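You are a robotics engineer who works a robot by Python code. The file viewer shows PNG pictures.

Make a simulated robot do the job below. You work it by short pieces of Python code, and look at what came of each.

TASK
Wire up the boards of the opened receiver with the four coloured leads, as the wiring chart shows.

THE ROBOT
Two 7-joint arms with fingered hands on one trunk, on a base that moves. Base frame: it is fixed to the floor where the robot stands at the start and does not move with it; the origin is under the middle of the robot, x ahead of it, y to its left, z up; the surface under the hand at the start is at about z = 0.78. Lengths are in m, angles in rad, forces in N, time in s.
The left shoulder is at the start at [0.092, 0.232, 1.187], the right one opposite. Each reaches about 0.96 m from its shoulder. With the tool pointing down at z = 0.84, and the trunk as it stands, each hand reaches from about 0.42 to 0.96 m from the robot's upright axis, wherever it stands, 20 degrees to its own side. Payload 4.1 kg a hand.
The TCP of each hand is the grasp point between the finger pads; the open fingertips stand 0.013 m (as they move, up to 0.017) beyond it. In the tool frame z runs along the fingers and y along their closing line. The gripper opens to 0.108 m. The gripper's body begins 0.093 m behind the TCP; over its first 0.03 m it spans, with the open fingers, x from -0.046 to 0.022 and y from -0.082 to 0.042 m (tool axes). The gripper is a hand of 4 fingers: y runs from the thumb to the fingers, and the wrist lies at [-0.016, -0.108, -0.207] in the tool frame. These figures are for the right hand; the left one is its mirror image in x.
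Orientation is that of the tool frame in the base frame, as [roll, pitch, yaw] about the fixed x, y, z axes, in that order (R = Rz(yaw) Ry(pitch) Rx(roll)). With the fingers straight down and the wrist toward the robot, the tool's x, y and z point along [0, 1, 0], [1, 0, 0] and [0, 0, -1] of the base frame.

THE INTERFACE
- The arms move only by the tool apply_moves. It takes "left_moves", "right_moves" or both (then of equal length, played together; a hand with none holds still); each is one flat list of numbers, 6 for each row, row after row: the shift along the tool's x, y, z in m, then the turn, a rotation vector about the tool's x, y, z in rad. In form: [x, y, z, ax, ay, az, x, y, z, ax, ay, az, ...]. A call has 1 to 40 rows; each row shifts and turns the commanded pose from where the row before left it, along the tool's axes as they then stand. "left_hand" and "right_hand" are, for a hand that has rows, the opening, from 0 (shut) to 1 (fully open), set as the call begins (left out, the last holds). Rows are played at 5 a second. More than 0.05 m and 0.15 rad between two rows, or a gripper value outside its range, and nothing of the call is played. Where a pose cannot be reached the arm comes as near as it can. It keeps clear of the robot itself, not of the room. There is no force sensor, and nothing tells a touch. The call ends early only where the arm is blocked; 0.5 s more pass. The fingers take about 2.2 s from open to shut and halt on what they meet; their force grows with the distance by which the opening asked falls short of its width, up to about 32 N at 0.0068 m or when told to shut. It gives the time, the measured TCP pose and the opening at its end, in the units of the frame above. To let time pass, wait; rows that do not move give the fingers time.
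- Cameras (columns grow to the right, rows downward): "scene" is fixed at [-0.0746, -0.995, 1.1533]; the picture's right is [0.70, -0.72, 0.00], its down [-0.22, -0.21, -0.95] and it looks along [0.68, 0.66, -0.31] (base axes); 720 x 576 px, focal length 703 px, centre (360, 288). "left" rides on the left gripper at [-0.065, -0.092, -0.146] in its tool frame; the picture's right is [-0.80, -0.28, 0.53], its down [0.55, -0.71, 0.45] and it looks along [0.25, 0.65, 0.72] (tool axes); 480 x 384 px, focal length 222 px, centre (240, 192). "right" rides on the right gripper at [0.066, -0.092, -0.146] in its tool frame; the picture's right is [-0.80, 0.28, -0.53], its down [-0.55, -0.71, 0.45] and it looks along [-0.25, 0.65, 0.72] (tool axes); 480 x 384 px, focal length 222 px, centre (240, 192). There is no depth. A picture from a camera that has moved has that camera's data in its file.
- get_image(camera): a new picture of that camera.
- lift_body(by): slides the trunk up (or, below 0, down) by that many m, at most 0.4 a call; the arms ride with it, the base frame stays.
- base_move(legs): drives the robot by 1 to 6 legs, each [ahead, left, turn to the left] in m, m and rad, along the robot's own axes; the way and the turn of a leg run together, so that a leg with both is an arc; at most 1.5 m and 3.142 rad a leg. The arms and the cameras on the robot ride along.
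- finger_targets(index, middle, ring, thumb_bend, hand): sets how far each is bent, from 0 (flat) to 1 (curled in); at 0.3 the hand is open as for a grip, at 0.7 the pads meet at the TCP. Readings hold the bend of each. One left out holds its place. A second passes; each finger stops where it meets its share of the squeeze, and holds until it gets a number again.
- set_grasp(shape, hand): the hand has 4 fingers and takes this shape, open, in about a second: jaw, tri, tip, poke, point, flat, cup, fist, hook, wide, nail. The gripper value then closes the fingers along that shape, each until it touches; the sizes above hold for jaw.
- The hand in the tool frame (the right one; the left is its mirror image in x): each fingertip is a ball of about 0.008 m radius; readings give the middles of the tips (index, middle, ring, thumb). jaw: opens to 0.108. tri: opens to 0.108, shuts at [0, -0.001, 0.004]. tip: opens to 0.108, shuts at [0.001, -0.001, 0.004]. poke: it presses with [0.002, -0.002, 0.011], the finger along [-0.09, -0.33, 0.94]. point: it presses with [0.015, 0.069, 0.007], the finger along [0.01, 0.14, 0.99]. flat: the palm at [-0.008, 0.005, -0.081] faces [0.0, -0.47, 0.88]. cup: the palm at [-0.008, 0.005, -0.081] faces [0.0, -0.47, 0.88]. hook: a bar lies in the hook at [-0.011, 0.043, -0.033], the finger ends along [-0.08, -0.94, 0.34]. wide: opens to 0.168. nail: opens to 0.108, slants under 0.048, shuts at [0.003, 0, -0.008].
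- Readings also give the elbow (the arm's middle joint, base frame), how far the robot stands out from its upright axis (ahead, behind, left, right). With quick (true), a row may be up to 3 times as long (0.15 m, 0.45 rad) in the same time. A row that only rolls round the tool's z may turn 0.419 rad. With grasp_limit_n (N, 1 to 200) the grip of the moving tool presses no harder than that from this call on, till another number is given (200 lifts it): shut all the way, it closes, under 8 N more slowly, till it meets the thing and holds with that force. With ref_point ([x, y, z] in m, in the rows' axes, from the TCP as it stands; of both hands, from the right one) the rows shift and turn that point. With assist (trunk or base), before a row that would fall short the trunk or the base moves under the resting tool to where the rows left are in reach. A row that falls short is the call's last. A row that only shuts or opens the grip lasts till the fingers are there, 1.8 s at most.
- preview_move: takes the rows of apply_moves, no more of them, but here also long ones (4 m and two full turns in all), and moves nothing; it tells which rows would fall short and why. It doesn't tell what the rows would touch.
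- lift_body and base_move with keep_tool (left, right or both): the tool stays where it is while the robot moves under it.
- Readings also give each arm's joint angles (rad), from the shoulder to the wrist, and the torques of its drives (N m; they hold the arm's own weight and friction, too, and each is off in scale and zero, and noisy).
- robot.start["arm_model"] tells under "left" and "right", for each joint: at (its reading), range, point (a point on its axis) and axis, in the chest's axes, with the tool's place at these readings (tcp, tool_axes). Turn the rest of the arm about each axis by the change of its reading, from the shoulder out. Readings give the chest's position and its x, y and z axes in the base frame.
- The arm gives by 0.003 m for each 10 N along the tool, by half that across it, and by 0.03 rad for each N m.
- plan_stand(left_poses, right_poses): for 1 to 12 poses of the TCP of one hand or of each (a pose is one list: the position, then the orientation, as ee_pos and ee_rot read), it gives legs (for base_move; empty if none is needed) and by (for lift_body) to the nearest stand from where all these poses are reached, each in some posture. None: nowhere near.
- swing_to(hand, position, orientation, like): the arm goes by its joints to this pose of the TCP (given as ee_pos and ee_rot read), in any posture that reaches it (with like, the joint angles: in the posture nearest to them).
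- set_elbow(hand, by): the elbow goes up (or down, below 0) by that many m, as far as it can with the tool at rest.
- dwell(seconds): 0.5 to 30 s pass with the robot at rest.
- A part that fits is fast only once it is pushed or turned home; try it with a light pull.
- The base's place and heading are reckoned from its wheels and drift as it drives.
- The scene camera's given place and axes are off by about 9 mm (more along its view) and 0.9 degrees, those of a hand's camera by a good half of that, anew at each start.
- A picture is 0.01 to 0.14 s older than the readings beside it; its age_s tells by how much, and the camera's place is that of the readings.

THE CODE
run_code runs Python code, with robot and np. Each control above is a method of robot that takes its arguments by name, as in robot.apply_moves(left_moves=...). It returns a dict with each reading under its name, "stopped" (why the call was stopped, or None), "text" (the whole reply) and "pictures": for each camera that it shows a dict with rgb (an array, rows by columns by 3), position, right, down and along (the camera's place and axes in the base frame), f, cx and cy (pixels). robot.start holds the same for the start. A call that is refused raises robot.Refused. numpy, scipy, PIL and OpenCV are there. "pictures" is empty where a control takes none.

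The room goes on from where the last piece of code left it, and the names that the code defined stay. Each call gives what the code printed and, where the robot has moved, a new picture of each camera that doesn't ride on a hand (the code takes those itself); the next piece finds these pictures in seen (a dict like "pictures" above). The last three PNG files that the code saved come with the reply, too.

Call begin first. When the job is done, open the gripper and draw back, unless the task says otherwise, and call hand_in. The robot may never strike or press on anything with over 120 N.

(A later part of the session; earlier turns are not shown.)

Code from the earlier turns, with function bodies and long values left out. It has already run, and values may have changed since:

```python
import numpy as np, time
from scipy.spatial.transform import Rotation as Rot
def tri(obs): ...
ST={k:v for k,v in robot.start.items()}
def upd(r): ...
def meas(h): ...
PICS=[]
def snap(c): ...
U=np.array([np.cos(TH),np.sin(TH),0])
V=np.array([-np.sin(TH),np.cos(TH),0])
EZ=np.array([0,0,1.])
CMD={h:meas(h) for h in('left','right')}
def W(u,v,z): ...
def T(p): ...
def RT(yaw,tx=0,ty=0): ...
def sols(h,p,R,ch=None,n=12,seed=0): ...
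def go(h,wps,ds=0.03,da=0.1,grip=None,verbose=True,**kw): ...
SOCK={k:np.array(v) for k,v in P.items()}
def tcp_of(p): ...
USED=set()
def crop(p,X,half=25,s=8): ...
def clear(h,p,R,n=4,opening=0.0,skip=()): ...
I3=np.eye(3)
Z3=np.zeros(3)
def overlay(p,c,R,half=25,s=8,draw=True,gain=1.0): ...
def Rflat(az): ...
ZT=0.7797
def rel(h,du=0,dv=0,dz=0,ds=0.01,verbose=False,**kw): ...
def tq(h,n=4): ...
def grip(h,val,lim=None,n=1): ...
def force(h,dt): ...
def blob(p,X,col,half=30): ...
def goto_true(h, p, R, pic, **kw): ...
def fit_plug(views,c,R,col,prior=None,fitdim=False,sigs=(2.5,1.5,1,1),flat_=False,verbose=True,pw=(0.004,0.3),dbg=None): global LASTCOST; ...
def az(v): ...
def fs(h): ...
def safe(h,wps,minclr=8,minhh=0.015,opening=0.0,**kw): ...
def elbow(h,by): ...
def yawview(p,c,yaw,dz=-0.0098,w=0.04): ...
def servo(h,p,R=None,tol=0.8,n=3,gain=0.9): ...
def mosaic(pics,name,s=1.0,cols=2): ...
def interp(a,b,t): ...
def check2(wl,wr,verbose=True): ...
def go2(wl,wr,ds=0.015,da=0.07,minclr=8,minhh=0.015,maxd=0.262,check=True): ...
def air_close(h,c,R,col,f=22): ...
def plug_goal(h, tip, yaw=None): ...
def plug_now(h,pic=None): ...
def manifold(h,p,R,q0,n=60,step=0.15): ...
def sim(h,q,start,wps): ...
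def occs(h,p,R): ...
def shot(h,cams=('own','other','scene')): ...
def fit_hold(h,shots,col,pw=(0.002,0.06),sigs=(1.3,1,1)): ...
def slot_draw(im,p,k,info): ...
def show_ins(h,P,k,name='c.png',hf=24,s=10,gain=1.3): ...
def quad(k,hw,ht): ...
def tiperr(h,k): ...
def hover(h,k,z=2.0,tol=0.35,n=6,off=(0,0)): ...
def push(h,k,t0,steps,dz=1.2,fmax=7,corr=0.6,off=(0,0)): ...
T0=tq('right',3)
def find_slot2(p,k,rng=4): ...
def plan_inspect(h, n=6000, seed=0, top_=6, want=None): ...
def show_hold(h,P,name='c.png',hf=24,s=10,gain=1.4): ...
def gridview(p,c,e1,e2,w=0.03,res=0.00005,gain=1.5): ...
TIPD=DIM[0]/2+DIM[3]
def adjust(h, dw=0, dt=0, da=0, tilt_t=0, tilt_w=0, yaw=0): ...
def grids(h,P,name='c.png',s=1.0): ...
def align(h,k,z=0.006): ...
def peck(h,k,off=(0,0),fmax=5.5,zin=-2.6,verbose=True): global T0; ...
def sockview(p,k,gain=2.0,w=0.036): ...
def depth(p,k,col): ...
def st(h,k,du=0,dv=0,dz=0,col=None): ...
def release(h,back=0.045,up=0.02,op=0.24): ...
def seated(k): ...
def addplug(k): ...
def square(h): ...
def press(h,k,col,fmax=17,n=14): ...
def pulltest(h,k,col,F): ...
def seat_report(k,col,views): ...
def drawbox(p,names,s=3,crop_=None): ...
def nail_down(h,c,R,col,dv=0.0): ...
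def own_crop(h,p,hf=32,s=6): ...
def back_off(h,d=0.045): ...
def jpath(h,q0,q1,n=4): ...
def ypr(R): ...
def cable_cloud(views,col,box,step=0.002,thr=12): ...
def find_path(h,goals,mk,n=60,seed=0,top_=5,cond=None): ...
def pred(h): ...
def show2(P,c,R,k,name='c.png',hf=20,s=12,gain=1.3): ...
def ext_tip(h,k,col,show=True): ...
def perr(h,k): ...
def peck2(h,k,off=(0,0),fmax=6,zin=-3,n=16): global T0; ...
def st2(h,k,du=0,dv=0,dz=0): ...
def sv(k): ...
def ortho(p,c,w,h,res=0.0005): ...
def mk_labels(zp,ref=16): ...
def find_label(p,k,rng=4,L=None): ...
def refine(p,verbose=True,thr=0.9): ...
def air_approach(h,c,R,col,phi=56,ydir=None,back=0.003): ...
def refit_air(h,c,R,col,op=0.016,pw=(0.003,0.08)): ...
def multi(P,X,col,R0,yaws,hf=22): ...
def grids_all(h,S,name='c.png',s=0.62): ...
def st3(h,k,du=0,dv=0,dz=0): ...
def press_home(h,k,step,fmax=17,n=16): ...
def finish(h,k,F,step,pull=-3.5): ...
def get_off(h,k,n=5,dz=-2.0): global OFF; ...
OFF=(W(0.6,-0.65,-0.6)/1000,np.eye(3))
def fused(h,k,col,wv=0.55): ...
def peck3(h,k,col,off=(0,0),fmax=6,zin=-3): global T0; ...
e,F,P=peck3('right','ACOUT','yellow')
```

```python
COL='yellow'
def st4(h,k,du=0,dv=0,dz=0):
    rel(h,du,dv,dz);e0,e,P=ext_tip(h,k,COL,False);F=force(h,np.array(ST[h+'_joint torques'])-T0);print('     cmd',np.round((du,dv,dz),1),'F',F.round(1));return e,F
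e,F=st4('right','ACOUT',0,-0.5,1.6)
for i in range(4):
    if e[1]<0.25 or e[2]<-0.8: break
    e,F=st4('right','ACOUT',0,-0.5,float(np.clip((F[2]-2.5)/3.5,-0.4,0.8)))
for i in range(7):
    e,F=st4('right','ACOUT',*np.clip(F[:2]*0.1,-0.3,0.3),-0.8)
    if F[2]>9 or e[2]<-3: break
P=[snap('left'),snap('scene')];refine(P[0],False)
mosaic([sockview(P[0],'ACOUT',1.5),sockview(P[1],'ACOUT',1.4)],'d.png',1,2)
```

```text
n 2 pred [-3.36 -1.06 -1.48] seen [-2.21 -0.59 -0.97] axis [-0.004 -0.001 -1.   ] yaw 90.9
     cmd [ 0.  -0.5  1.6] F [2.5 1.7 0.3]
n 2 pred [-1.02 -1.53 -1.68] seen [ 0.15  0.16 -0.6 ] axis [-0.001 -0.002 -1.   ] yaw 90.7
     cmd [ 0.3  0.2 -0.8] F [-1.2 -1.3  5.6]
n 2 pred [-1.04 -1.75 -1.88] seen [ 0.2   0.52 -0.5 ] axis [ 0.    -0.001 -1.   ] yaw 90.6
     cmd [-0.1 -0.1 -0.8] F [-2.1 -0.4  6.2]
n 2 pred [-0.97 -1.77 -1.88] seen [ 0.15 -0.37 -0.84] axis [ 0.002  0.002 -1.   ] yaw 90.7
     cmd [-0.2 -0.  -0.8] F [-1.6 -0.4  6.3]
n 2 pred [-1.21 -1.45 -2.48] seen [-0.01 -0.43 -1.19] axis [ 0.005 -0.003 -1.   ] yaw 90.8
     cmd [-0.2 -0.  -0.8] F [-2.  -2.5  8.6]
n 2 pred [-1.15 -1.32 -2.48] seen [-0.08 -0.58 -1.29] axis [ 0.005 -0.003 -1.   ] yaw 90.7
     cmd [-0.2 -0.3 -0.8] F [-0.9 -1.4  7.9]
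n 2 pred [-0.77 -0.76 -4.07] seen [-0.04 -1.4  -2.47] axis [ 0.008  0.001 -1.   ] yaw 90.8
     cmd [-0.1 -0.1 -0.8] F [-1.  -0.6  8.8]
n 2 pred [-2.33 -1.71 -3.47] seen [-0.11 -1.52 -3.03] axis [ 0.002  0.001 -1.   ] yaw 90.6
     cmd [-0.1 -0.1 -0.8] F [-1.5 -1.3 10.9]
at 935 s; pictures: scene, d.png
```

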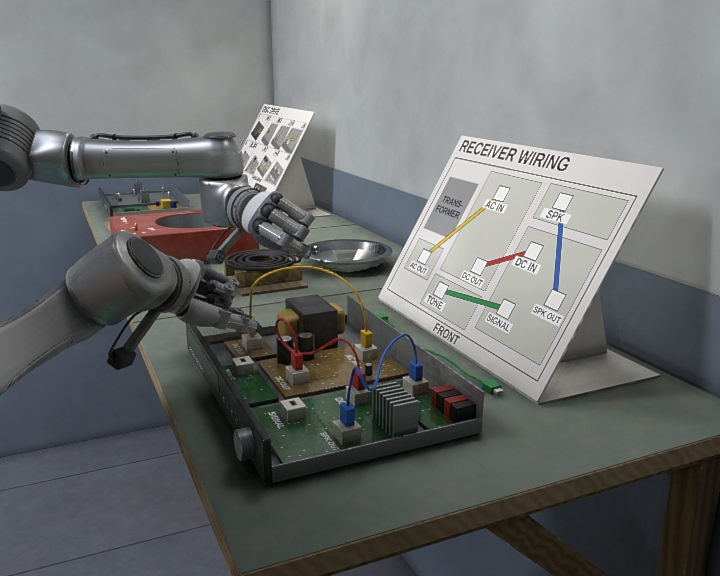

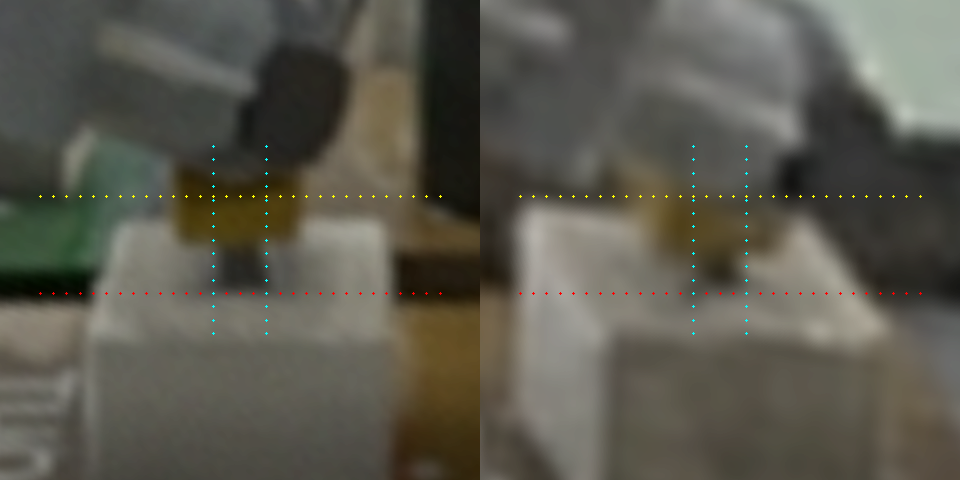

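```python
a=[]
for i in range(14):
    e,F=st4('right','ACOUT',*np.clip(F[:2]*0.05,-0.2,0.2),-1.0)
    p=PICS[-2];a.append(sockview(p,'ACOUT',1.5))
    if F[2]>19: break
mosaic(a[-8:],'d.png',0.8,4)
```

```text
n 2 pred [-2.55 -1.7  -3.77] seen [-0.24 -1.75 -3.41] axis [ 0.004  0.    -1.   ] yaw 90.6
     cmd [-0.1 -0.1 -1. ] F [-1.6 -2.  12.1]
n 2 pred [-1.11 -2.24 -4.57] seen [-0.22 -2.58 -4.04] axis [ 0.008 -0.    -1.   ] yaw 90.7
     cmd [-0.1 -0.1 -1. ] F [-3.  -2.8 14.3]
n 2 pred [-0.74 -2.3  -4.77] seen [-0.1  -2.35 -4.12] axis [ 0.005  0.003 -1.   ] yaw 91.0
     cmd [-0.2 -0.1 -1. ] F [-2.8 -1.1 14.9]
n 2 pred [-2.03 -2.15 -7.17] seen [-0.14 -2.72 -7.81] axis [ 0.006  0.    -1.   ] yaw 91.0
     cmd [-0.1 -0.1 -1. ] F [-2.  -1.1 12.1]
n 2 pred [-2.06 -2.32 -7.27] seen [ 0.01 -2.59 -7.87] axis [ 0.007 -0.002 -1.   ] yaw 91.1
     cmd [-0.1 -0.1 -1. ] F [ 0.4  1.2 12.2]
n 2 pred [-1.94 -2.28 -7.57] seen [ 0.04 -2.12 -7.71] axis [ 0.005 -0.002 -1.   ] yaw 91.0
     cmd [ 0.   0.1 -1. ] F [ 0.7 -1.7 15.9]
n 2 pred [-2.   -2.41 -7.67] seen [ 0.07 -2.23 -7.75] axis [ 0.006 -0.002 -1.   ] yaw 91.0
     cmd [ 0.  -0.1 -1. ] F [-1.2 -2.  17.2]
n 2 pred [-1.51 -2.19 -8.46] seen [ 0.16  0.78 -6.69] axis [ 0.005 -0.001 -1.   ] yaw 90.7
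     cmd [-0.1 -0.1 -1. ] F [ 0.4 -1.3 18.6]
n 2 pred [-1.38 -2.22 -8.96] seen [ 0.15 -0.58 -7.23] axis [ 0.007  0.    -1.   ] yaw 90.8
     cmd [ 0.  -0.1 -1. ] F [-0.7 -6.1 24.1]
at 941 s; pictures: scene, d.png
```

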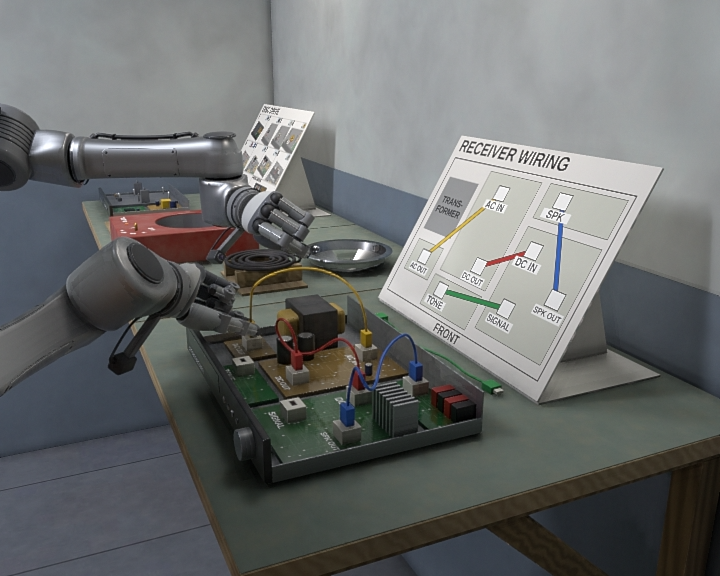

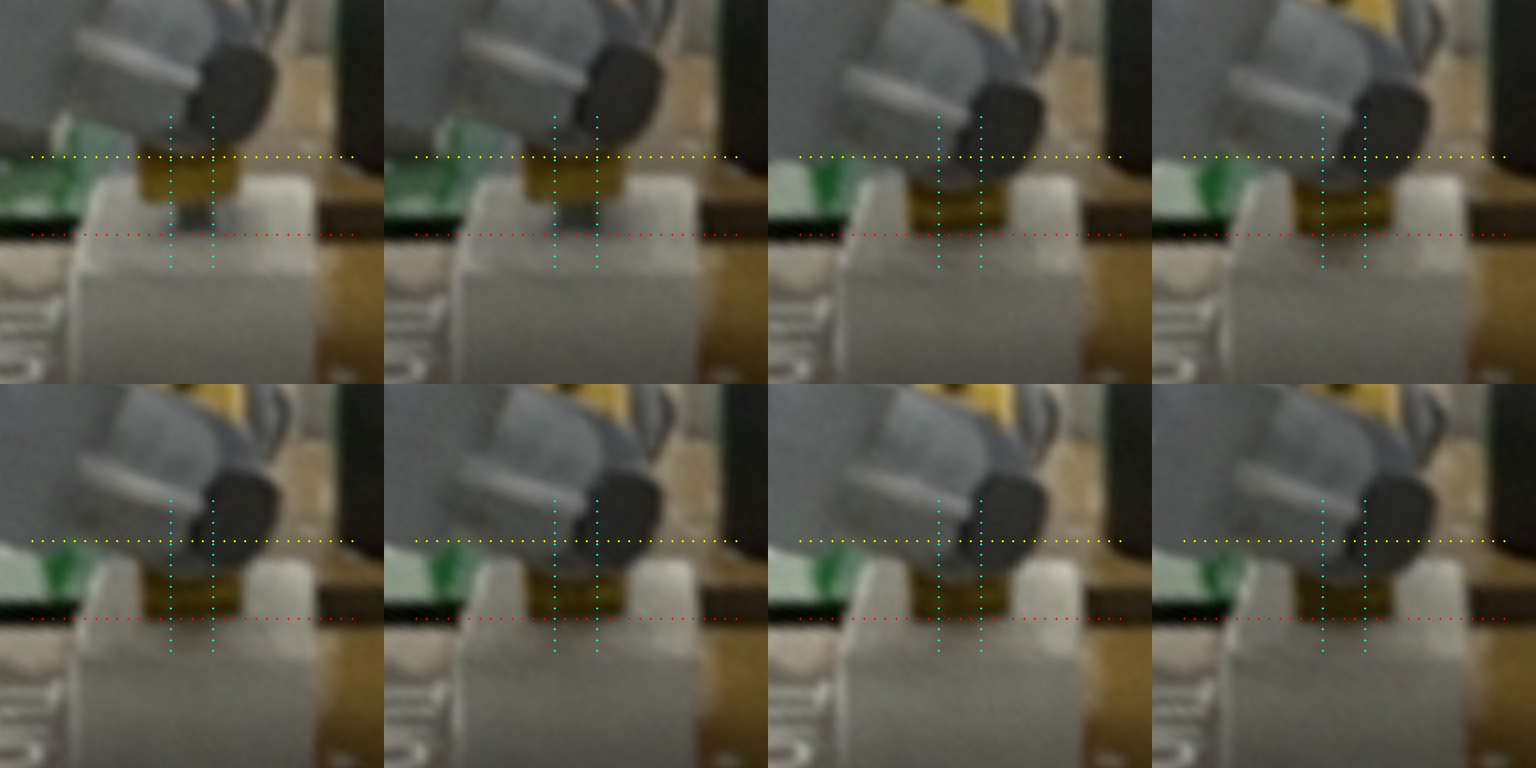

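```python
e,F=finish('right','ACOUT',F*[0,0,1],st2)
USED.add('ACOUT')
grip('right',0.2,None,5)
p,R=CMD['right']
go('right',[(p-0.01*R[:,2]+0.003*EZ,R),(p-0.025*R[:,2]+0.006*EZ,R),(p-0.055*R[:,2]+0.02*EZ,R)],ds=0.005)
addplug('ACOUT')
P=[snap('left'),snap('right'),snap('scene')]
print(refine(P[0],False),refine(P[1],False))
c,R=seat_report('ACOUT','yellow',P)
mosaic([overlay(p,c,R,24,9,d,1.3) for d in (True,False) for p in P],'c.png',1,3)
```

```text
cmd [-0.  -0.   1.5] tip [-1.43 -2.27 -8.77] F [-0.4 -6.2 21.8]
  cmd [-0.  -0.3  1.5] tip [-1.51 -2.58 -8.57] F [ 2.  -2.4 17.2]
  cmd [ 0.2 -0.2  1.5] tip [-1.4  -2.72 -8.27] F [ 0.9 -2.3 12.5]
  cmd [ 0.1 -0.2  1.5] tip [-0.79 -3.19 -7.97] F [0.2 0.8 6.6]
  cmd [0.  0.1 0.6] tip [-0.94 -3.11 -7.97] F [1.7 0.6 6.8]
  cmd [0.2 0.1 0.6] tip [-0.63 -3.19 -7.78] F [0.6 0.5 3.6]
  cmd [0.1 0.1 0.6] tip [-0.63 -3.19 -7.78] F [-0.4 -0.9  4.6]
  cmd [-0.  -0.1  0.6] tip [-0.84 -3.4  -7.68] F [2.5 3.1 0.5]
  cmd [0.2 0.3 0.6] tip [-0.75 -3.18 -7.59] F [-0.8 -0.8  2. ]
  cmd [-0.1 -0.1  0.6] tip [-0.72 -2.73 -7.59] F [ 1.  -2.3  0.6]
  cmd [ 0.1 -0.2  0.6] tip [ 0.58 -2.74 -7.89] F [ 0.9 -0.2 -1.2]
  cmd [ 0.1 -0.   0.6] tip [ 0.19 -3.12 -7.59] F [ 0.1  1.1 -3.8]
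  cmd [ 0.   0.  -1.3] tip [ 0.16 -3.02 -7.79] F [ 2.   0.  -1.9]
  cmd [ 0.   0.  -1.3] tip [-1.58 -0.94 -7.38] F [ 1.4 -1.5  2.7]
  cmd [ 0.   0.  -1.3] tip [-1.35 -0.96 -7.68] F [-0.3 -2.3  7.1]
  cmd [ 0.   0.  -1.3] tip [-1.21 -0.9  -7.88] F [-0.2 -3.1 10. ]
  cmd [ 0.   0.  -1.3] tip [ 1.06 -2.34 -8.57] F [-0.1 -2.5 12.6]
  cmd [-0.  -0.2  1.5] tip [ 1.04 -2.45 -8.48] F [-1.3 -2.4 11.7]
  cmd [-0.1 -0.2  1.5] tip [-0.86 -3.17 -8.58] F [1.  1.5 3.2]
  cmd [0.1 0.2 0.7] tip [-0.99 -3.12 -8.58] F [ 0.6 -0.6  5.1]
  cmd [ 0.1 -0.1  0.7] tip [-1.01 -3.27 -8.39] F [0.4 2.  0.9]
right gap 0.0225 tips [0.0004, 0.0198, 0.0043] [-0.0008, -0.0202, 0.0026]
right uvz [ 0.4754 -0.1066  0.8741] err [-1.1  0.8  0.1] deg [-0.21  0.05 -0.04] gap 0.0225 q [ 0.01  0.21 -1.12  1.87 -0.51 -0.63 -0.51]
3 0
ACOUT centre-slot [ 0.2 -0.4  9.9] axis [ 0.024  0.007 -1.   ] yaw 90.5 cost 0.43
at 961 s; pictures: scene, c.png
```

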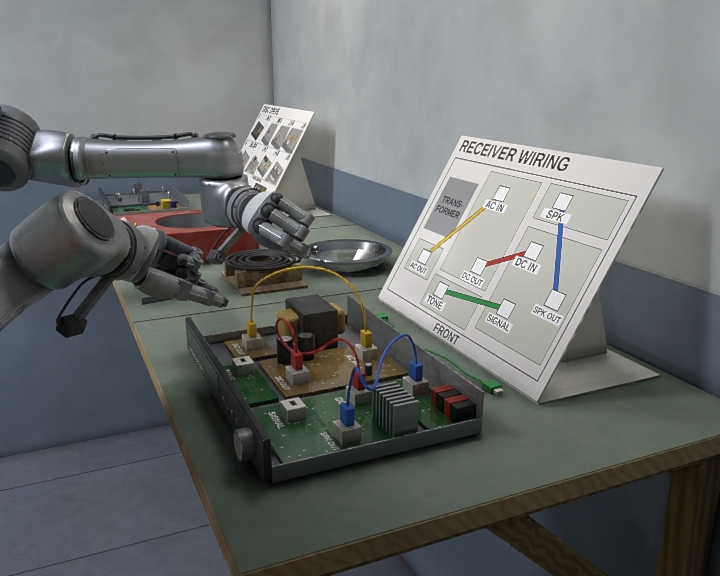

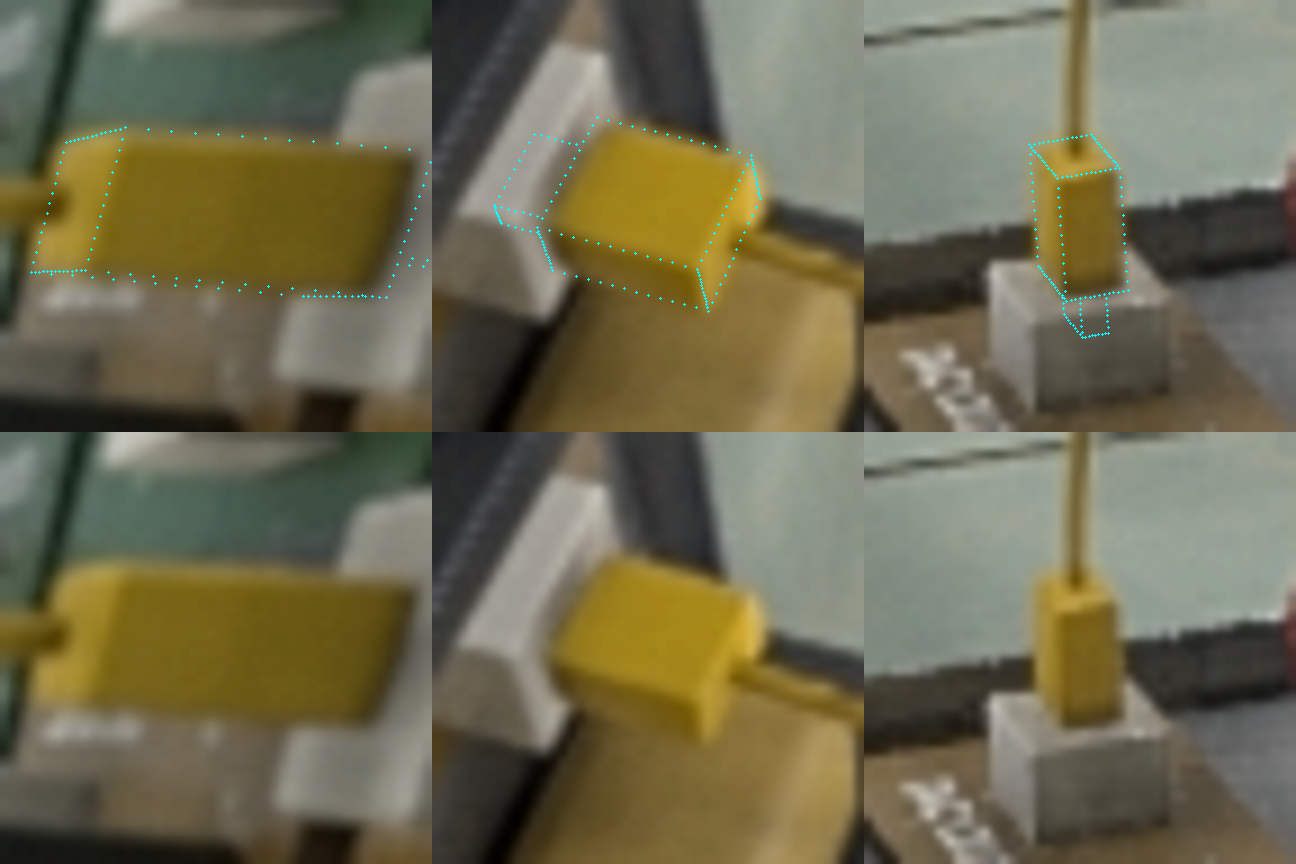

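```python
p,R=CMD['left']
safe('left',[(p+0.04*EZ+0.05*V,R),(W(.72,-.01,.97),RT(-85,0,5))],ds=0.02)
p,R=CMD['right']
safe('right',[(p+0.07*EZ-0.02*U,R),(W(.52,-.33,.98),RT(90,0,-50)),(W(.68,-.36,1.0),RT(85,0,-25))],ds=0.02)
P=[snap('left'),snap('right'),snap('scene')];print(refine(P[0],False),refine(P[1],False))
mosaic([p['rgb'] for p in P[:2]],'c.png',1.8,2)
mosaic([np.clip(ortho(p,W(.75,-.19,ZT),.44,.16,0.0003)*1.4,0,255).astype(np.uint8) for p in P[:2]],'d.png',1,1)
```

```text
left clear (43.8, 'trafo', 'thT') hands (0.076, 'ixMCP', 'rPIP') joint margin 0.60 [ 1.   0.9 -1.1  1.5  1.7 -1.  -0.9]
left uvz [ 0.7214 -0.0105  0.969 ] err [ 1.4 -0.5 -1. ] deg [0.08 0.14 0.16] gap 0.0 q [ 1.01  0.89 -1.04  1.52  1.73 -0.99 -0.89]
right clear (41.9, 'panel', 'thT') hands (0.236, 'ixMCP', 'ixMCP') joint margin 0.10 [ 0.7  0.9 -0.8  2.   1.1 -0.9 -0.5]
right uvz [ 0.6773 -0.3612  0.9989] err [-2.7 -1.2 -1.1] deg [ 0.22 -0.17  0.03] gap 0.0225 q [ 0.7   0.9  -0.84  2.01  1.03 -0.92 -0.53]
7 6
at 971 s; pictures: scene, c.png, d.png
```

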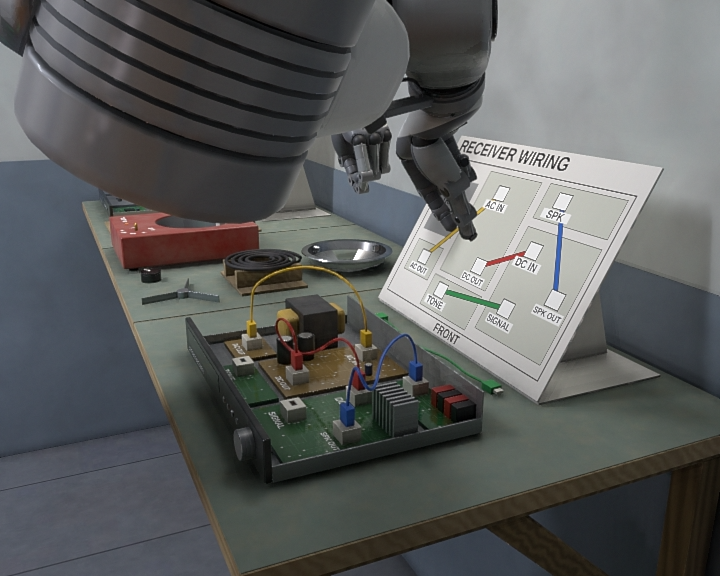

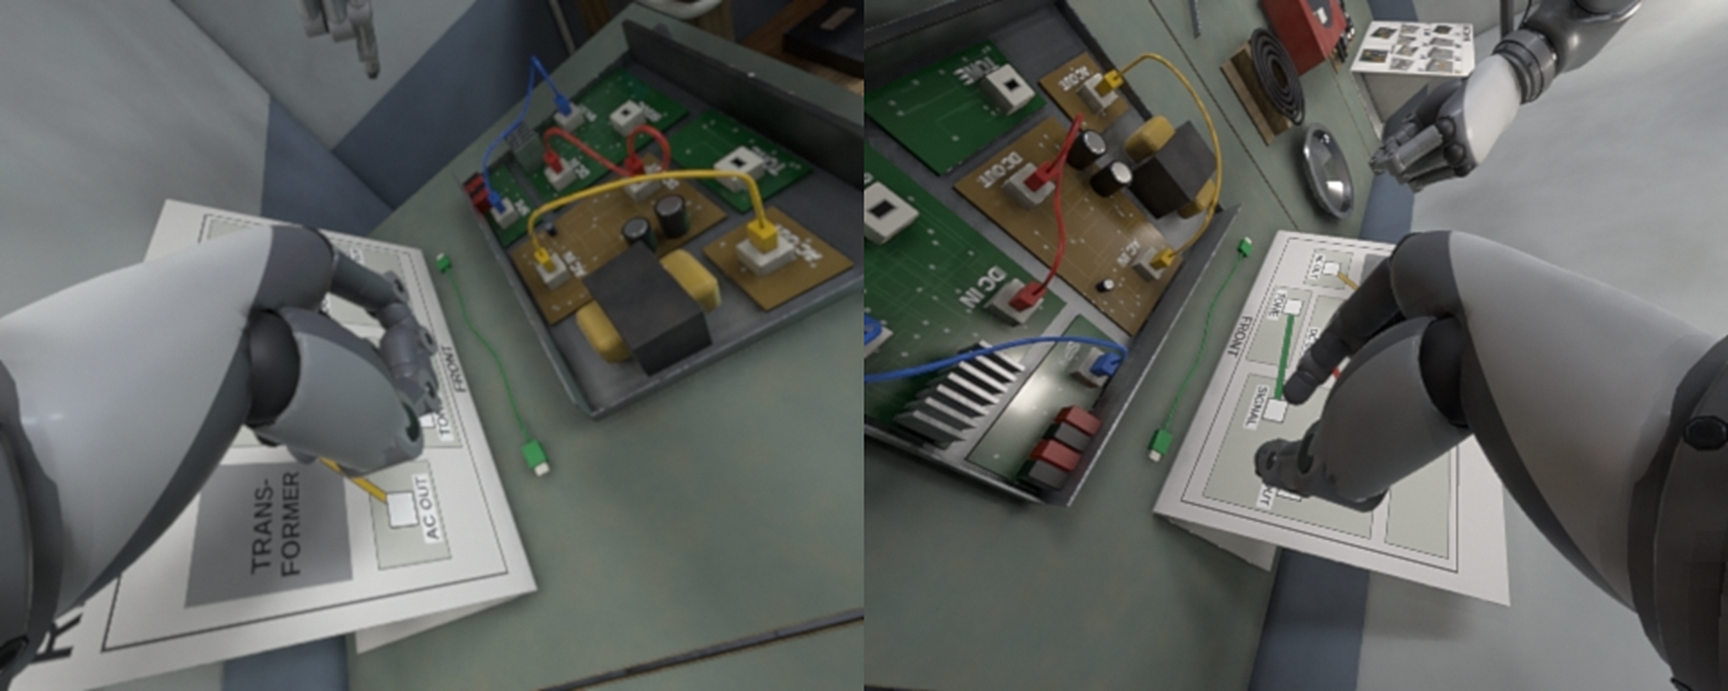

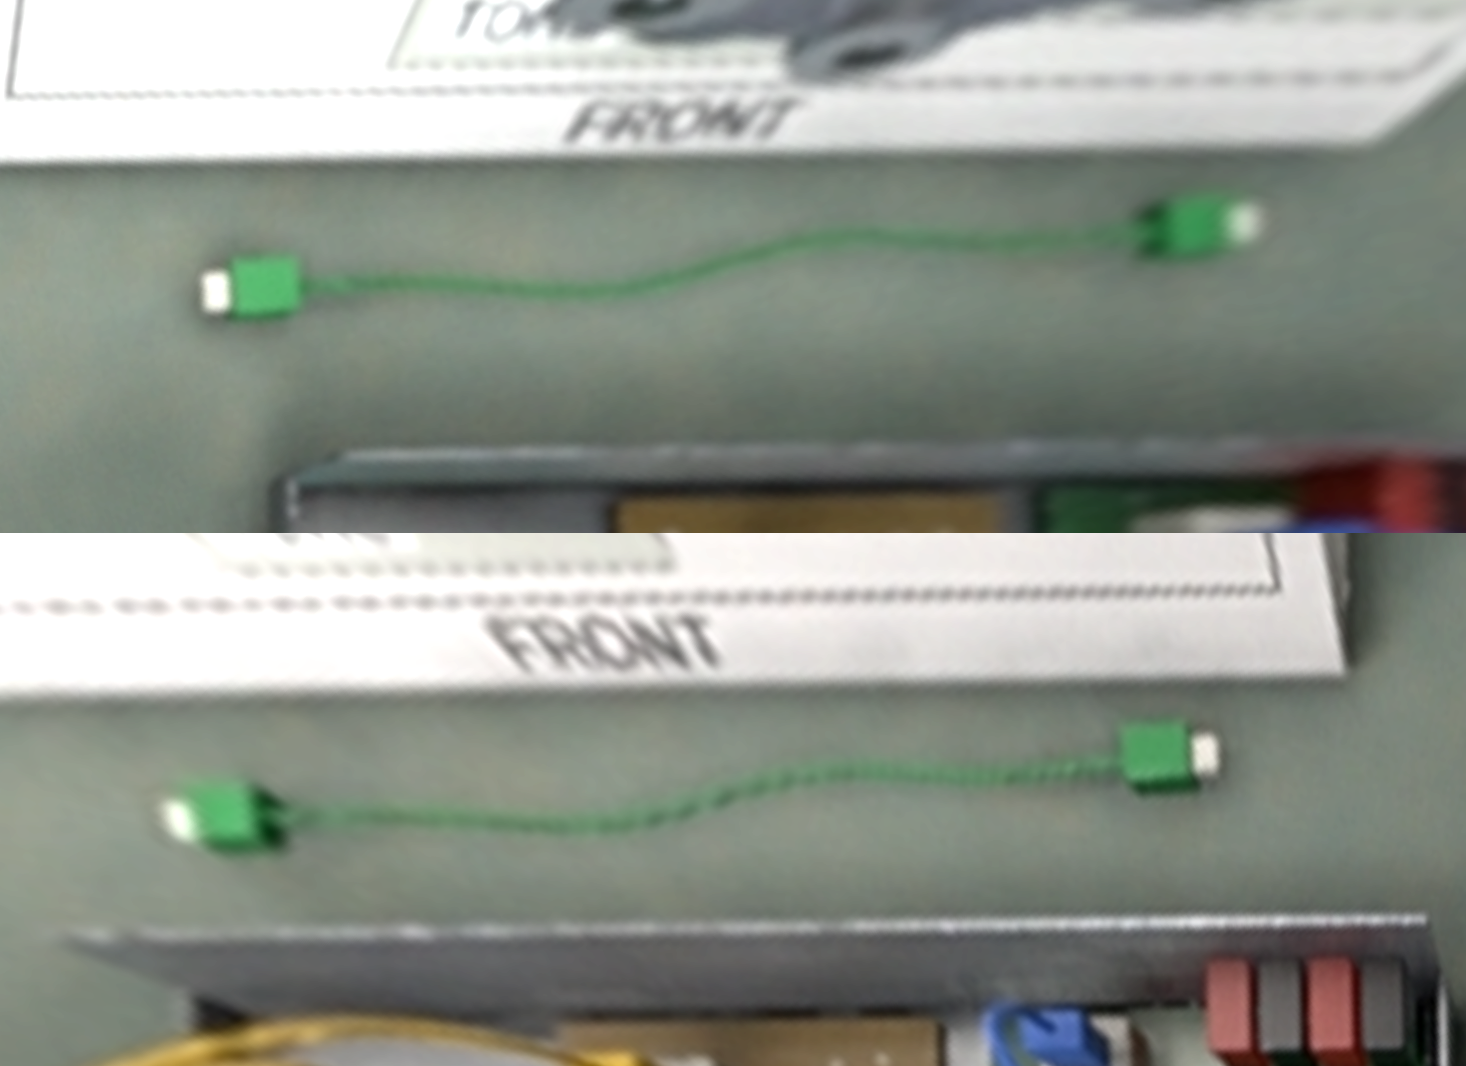

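```python
cG,RG=fit_plug([(p,I3,Z3) for p in P[:2]],W(.743,-.05,ZT+.0047),Rflat(92),'green',flat_=2,sigs=(2,1,1),pw=(0.004,0.2))
print(T(cG),az(RG[:,2]))
mosaic([overlay(p,cG,RG,22,10,d,1.3) for d in (True,False) for p in P[:2]],'c.png',1,4)
POK=np.array([-0.002,-0.002,0.011])
for yaw,ty in ((-60,15),(-75,20),(-45,15),(-90,25)):
    R=RT(yaw,0,ty);p=cG+0.0047*EZ-R@POK
    print(yaw,ty,clear('left',p,R,5,opening=-0.01,skip=('table',))[:3],sim('left',ST['left_joint angles'],CMD['left'],[(p+0.08*EZ,R),(p,R),(p+0.04*V-0.015*U,R)]))
for yaw in (0,-15):
    R=RT(yaw);p=W(.728,-.01,.7925)
    print(yaw,clear('left',p,R,5,opening=0.02,skip=('table',))[:3],[(round(m,2),q.round(1)) for m,q,_ in sols('left',p,R,n=14)][:3])
```

```text
px [387, 183] cost/px 0.230
[ 0.7413 -0.0465  0.7843] 93.13511123504668
-60 15 [(28.2, 'rear', 'thIP'), (30.1, 'rear', 'thP'), (30.3, 'chart', 'rPIP')] (0.92, array([ 0.74,  0.73, -1.18,  1.44,  0.89, -0.54, -0.2 ]), array([0.37, 0.23, 1.12]))
-75 20 [(25.7, 'rear', 'ixP'), (27.9, 'rear', 'ixPIP'), (34.8, 'chart', 'ixT')] (0.93, array([ 0.77,  0.76, -1.2 ,  1.43,  1.16, -0.49, -0.67]), array([0.37, 0.24, 1.14]))
-45 15 [(21.0, 'rear', 'thP'), (21.6, 'rear', 'thIP'), (26.8, 'wallL', 'thIP')] (0.88, array([ 0.67,  0.69, -1.12,  1.45,  0.53, -0.65,  0.24]), array([0.35, 0.22, 1.1 ]))
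-90 25 [(11.4, 'rear', 'ixP'), (13.7, 'rear', 'ixPIP'), (32.2, 'floor', 'ixPIP')] (0.96, array([ 0.76,  0.76, -1.12,  1.39,  1.5 , -0.56, -1.25]), array([0.37, 0.24, 1.14]))
0 [(18.2, 'chart', 'ixPIP'), (30.5, 'rear', 'thIP'), (31.5, 'wallL', 'thIP')] [(np.float64(0.99), array([ 0.6,  0.6, -1. ,  1.4,  0.3, -0.9,  1.1])), (np.float64(0.44), array([ 1.1,  0.7, -1.7,  1.2, -2.4,  0.6, -1.8]))]
-15 [(20.9, 'chart', 'ixDIP'), (40.6, 'rear', 'thIP'), (41.2, 'rear', 'thT')] [(np.float64(1.04), array([ 0.6,  0.6, -1.1,  1.4,  0.4, -0.8,  0.8])), (np.float64(0.67), array([ 1.1,  0.7, -1.7,  1.1, -2.2,  0.4, -2.2])), (np.float64(0.06), array([ 1.4, -0.3,  2.5,  1.4,  2.7,  0.8,  1.2]))]
at 971 s; pictures: c.png
```

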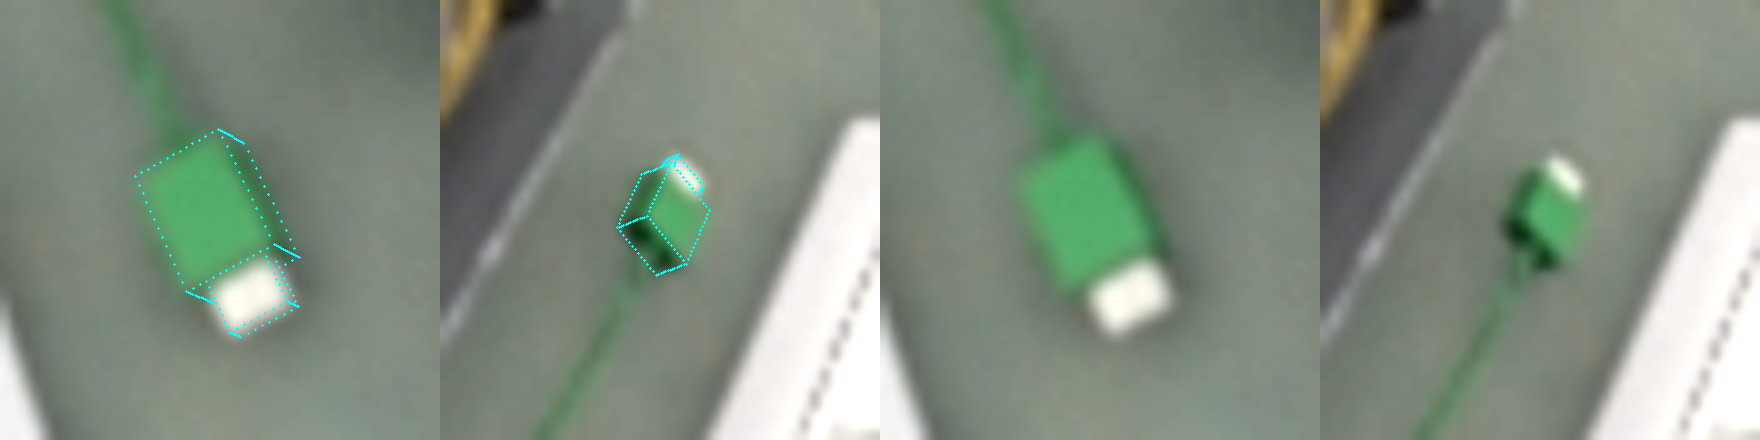

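```python
upd(robot.set_grasp(shape='poke',hand='left'));print(ST['left_fingertips'])
R=RT(-60,0,15);pT=cG+0.0047*EZ-R@POK-0.001*V
safe('left',[(pT+0.07*EZ,R),(pT+0.025*EZ,R)],ds=0.015)
b=snap('left');print(refine(b,False));goto_true('left',pT+0.008*EZ,R,b,ds=0.008)
b=servo('left',pT+0.008*EZ,n=1,tol=1)
t0=tq('left',2)
for i in range(14):
    rel('left',0,0,-1.2);F=force('left',np.array(ST['left_joint torques'])-t0);print('  z %.4f'%meas('left')[0][2],F.round(1))
    if F[2]>3.5: break
P=[snap('left'),snap('right'),snap('scene')];refine(P[0],False);refine(P[1],False)
mosaic([np.clip(crop(p,cG,hf,s)[0]*1.3,0,255).astype(np.uint8) for p,hf,s in zip(P,(60,30,30),(4,8,8))],'c.png',1,3)
```

```text
[[-0.0027, 0.0057, 0.0053], [0.0101, -0.0046, -0.0449], [0.0273, -0.0079, -0.0526], [-0.0064, -0.0016, -0.0427]]
left clear (30.2, 'rear', 'thIP') hands (0.211, 'ixMCP', 'ixPIP') joint margin 0.93 [ 0.8  0.7 -1.2  1.4  0.9 -0.6 -0.1]
left uvz [ 0.7425 -0.0535  0.8246] err [ 1.  -3.7 -0.6] deg [0.03 0.01 0.2 ] gap 0.0 q [ 0.78  0.67 -1.16  1.44  0.83 -0.61 -0.13]
0
left uvz [ 0.7421 -0.0484  0.8092] err [0.6 1.3 1. ] deg [0.03 0.01 0.2 ] gap 0.0 q [ 0.76  0.66 -1.17  1.4   0.84 -0.58 -0.15]
  to go [-0.  -2.1 -0.7]
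  to go [-1.2 -0.9 -0.4]
  z 0.8065 [-1.7  0.6  1.2]
  z 0.8061 [-0.3 -0.   0. ]
  z 0.8035 [-0.8  1.1  1.5]
  z 0.8037 [ 1.4  0.1 -2. ]
  z 0.8032 [-0.5  0.2  2. ]
  z 0.8032 [-0.8  0.1  5.6]
at 981 s; pictures: scene, c.png
```

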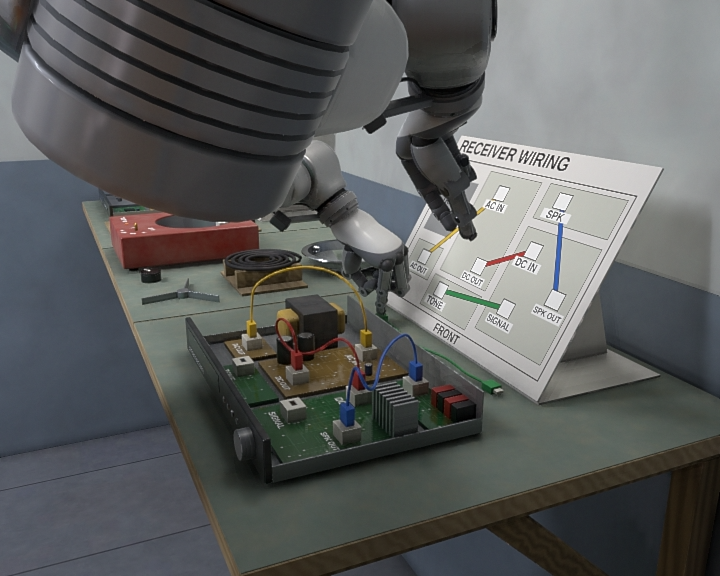

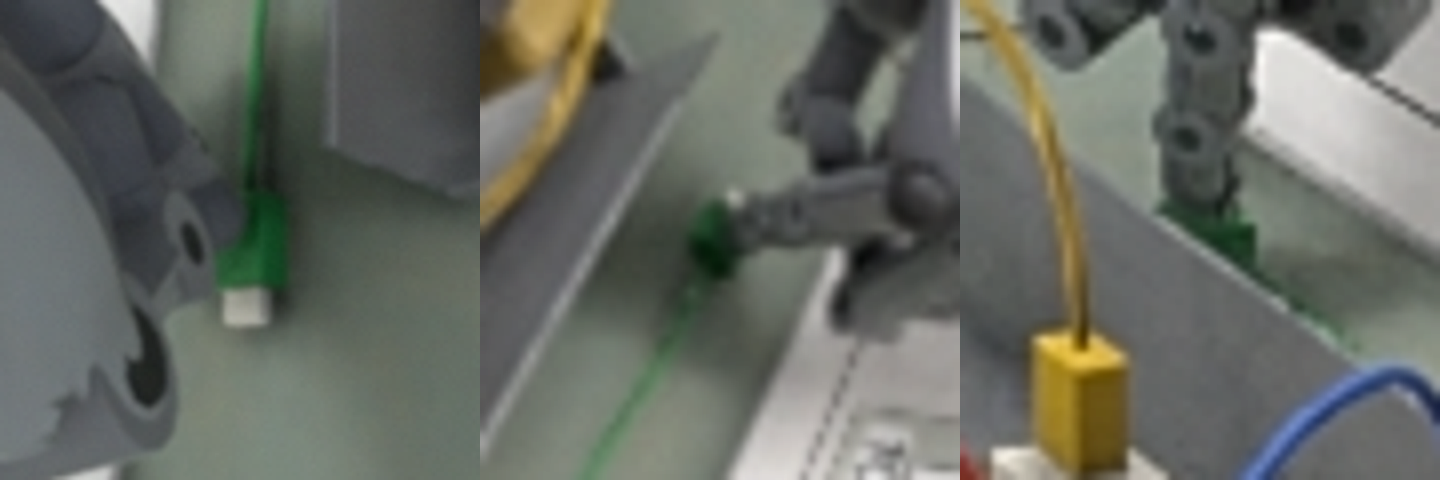

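```python
ims=[]
for i in range(8):
    dz=float(np.clip((F[2]-4)/4,-0.5,0.6))
    rel('left',-1.8,5,dz,ds=0.003);F=force('left',np.array(ST['left_joint torques'])-t0);print(T(meas('left')[0]),F.round(1))
    if i%2: ims.append(own_crop('left',snap('left'),50,4))
mosaic(ims,'c.png',1,4)
```

```text
[ 0.7405 -0.0445  0.804 ] [-2.3 -1.1  6.2]
[ 0.7384 -0.0394  0.8016] [ 1.8 -1.5  0.7]
[ 0.7355 -0.035   0.802 ] [ 1.8 -1.5  2.9]
[ 0.7343 -0.0311  0.8025] [-0.1 -1.5  5.3]
[ 0.732  -0.0247  0.8003] [-0.8 -0.4  0.3]
[ 0.7297 -0.0195  0.8013] [-0.  -0.4 -0.3]
[ 0.7279 -0.0138  0.7997] [ 0.2 -1.1 -0.3]
[ 0.7261 -0.0097  0.7976] [ 0.4 -0.5 -0.7]
at 989 s; pictures: scene, c.png
```

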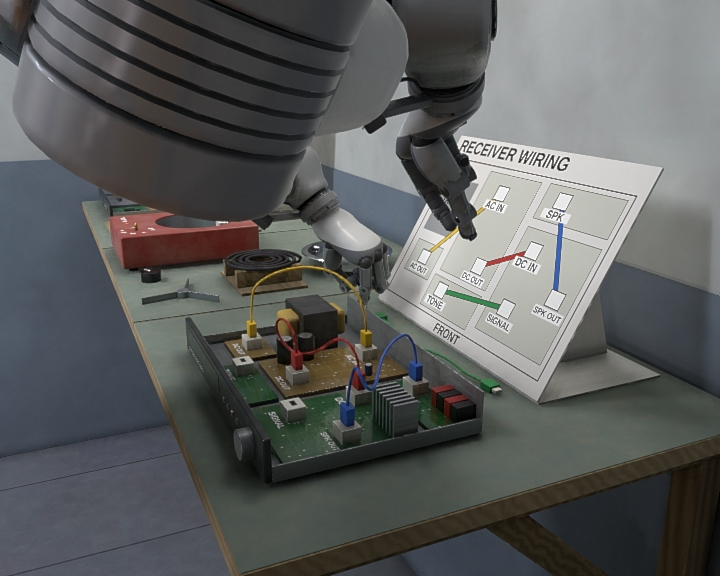

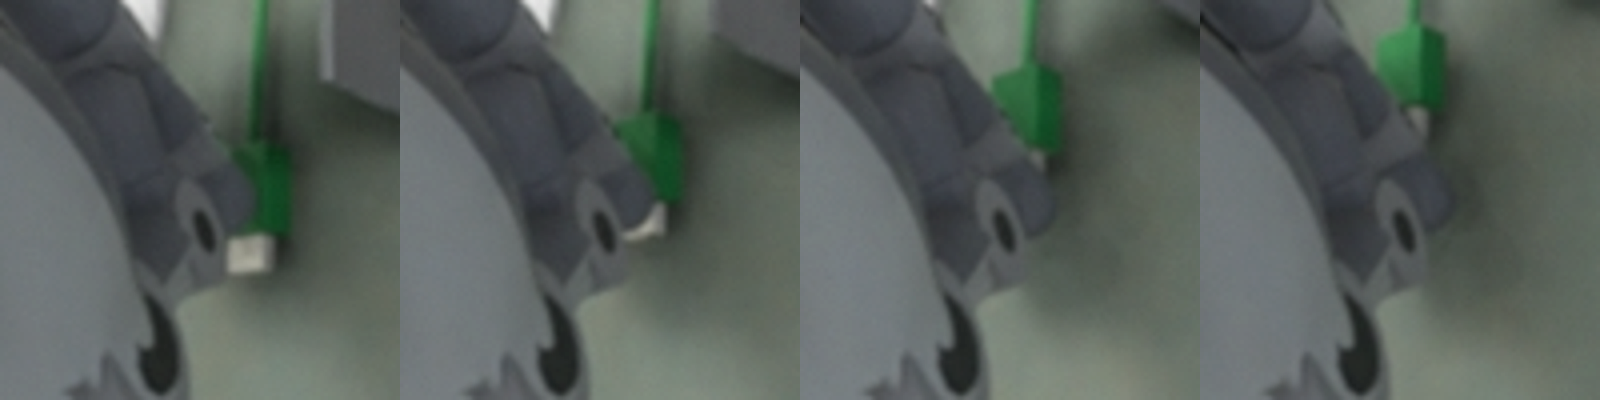

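```python
rel('left',0,0,30)
P=[snap('left'),snap('right')];print(refine(P[0],False),refine(P[1],False))
X,r=tri([(p,*blob(p,cG+0.01*V-0.004*U,'green')) for p in P]);print(T(X),r)
X[2]=ZT+.0047
cG,RG=fit_plug([(p,I3,Z3) for p in P],X,Rflat(95),'green',flat_=2,sigs=(2,1,1),pw=(0.004,0.2))
print(T(cG),az(RG[:,2]))
mosaic([overlay(p,cG,RG,30,7,d,1.3) for d in (True,False) for p in P[:2]],'c.png',1,4)
for yaw in (5,0,-8,-15):
    R=RT(yaw);p=cG.copy();p[2]=.7925
    print(yaw,clear('left',p,R,5,opening=0.02,skip=('table',))[:4])
```

```text
0 5
[ 0.7404 -0.0446  0.7837] [array([-0.8,  0.1]), array([-0.4, -0.1])]
px [677, 173] cost/px 0.307
[ 0.7385 -0.0431  0.7843] 90.63630042825179
5 [(-2.8, 'rear', 'thIP'), (-2.3, 'rear', 'thP'), (2.0, 'wallL', 'thIP'), (7.8, 'floor', 'thIP')]
0 [(-0.3, 'rear', 'thIP'), (1.4, 'rear', 'thP'), (3.8, 'wallL', 'thIP'), (9.0, 'chart', 'ixPIP')]
-8 [(4.6, 'rear', 'thIP'), (7.6, 'rear', 'thP'), (7.8, 'wallL', 'thIP'), (10.2, 'chart', 'ixPIP')]
-15 [(9.3, 'rear', 'thIP'), (11.7, 'chart', 'ixDIP'), (12.0, 'wallL', 'thIP'), (13.0, 'rear', 'thP')]
at 990 s; pictures: scene, c.png
```

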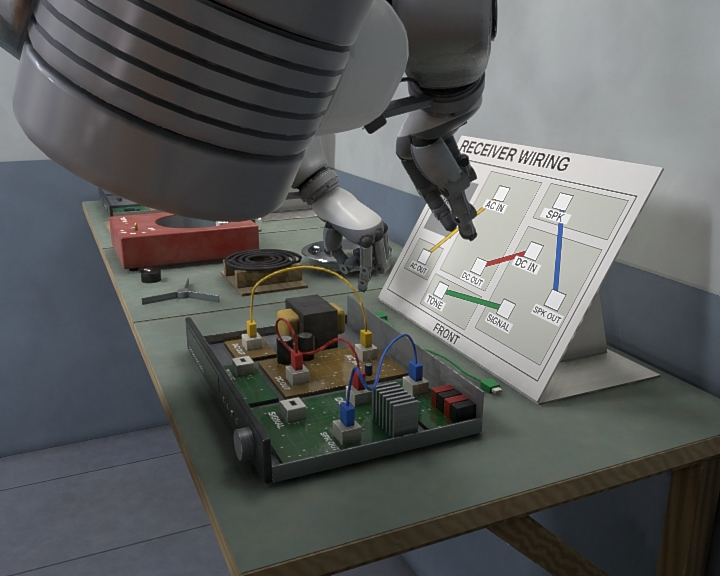

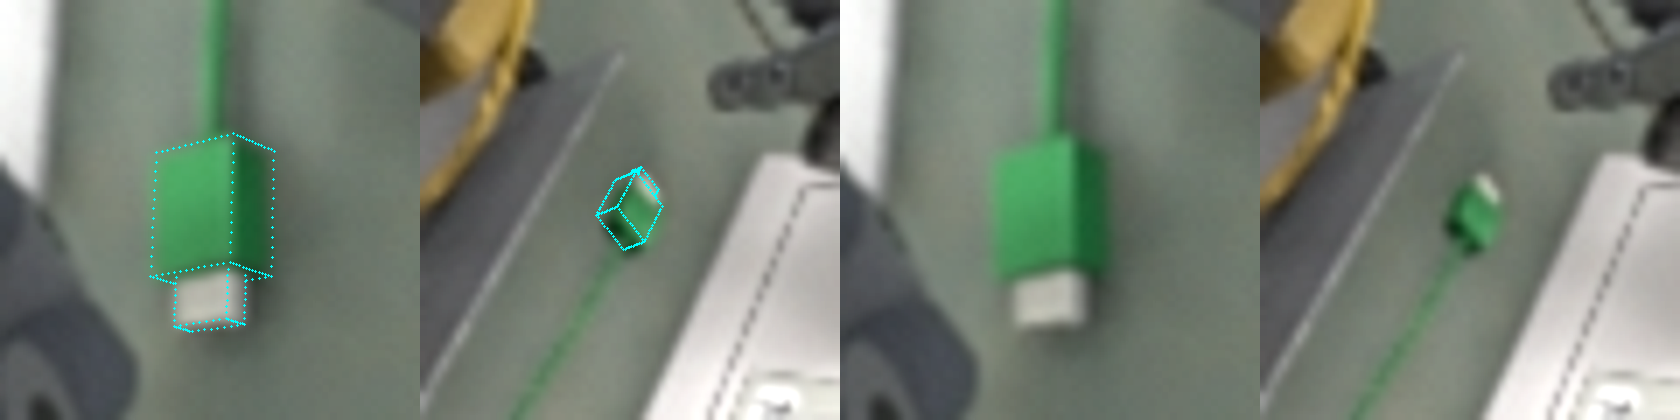

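```python
R=CMD['left'][1];tipc=np.array([-0.0027,0.0057,0.0053])
cmd_off=CMD['left'][0]-meas('left')[0]
pT=W(.7395+.003,-.068,0)-R@tipc;pT[2]=0.7987
safe('left',[(pT+0.025*EZ+cmd_off,R)],ds=0.01)
t0=tq('left',2)
for i in range(6):
    e=T(pT-meas('left')[0])*1000
    if e[2]>-0.6: break
    rel('left',0.5*e[0],0.5*e[1],max(e[2],-12) if e[2]<-8 else 0.7*e[2]);F=force('left',np.array(ST['left_joint torques'])-t0);print(T(meas('left')[0]),F.round(1))
    if F[2]>4: break
ims=[own_crop('left',snap('left'),50,4)]
for i in range(3):
    rel('left',-1.0,6,0,ds=0.003);F=force('left',np.array(ST['left_joint torques'])-t0);print(T(meas('left')[0]),F.round(1))
    ims.append(own_crop('left',snap('left'),50,4))
mosaic(ims,'c.png',1,4)
```

```text
left clear (22.0, 'rear', 'thIP') hands (0.216, 'ixMCP', 'ixPIP') joint margin 1.02 [ 0.8  0.6 -1.2  1.4  0.8 -0.6 -0.1]
left uvz [ 0.7421 -0.063   0.8232] err [-0.4  2.3  0.1] deg [0.08 0.03 0.22] gap 0.0 q [ 0.78  0.65 -1.15  1.44  0.82 -0.63 -0.12]
[ 0.742  -0.0622  0.8108] [-1.3  0.8  1.5]
[ 0.7392 -0.0635  0.7986] [-0.9  0.3  1. ]
[ 0.7397 -0.0576  0.7983] [-2.1  0.7  3.2]
[ 0.7397 -0.0507  0.7996] [-2.   0.5  3.3]
[ 0.7377 -0.0436  0.7993] [-0.6 -0.1  0.7]
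at 997 s; pictures: scene, c.png
```

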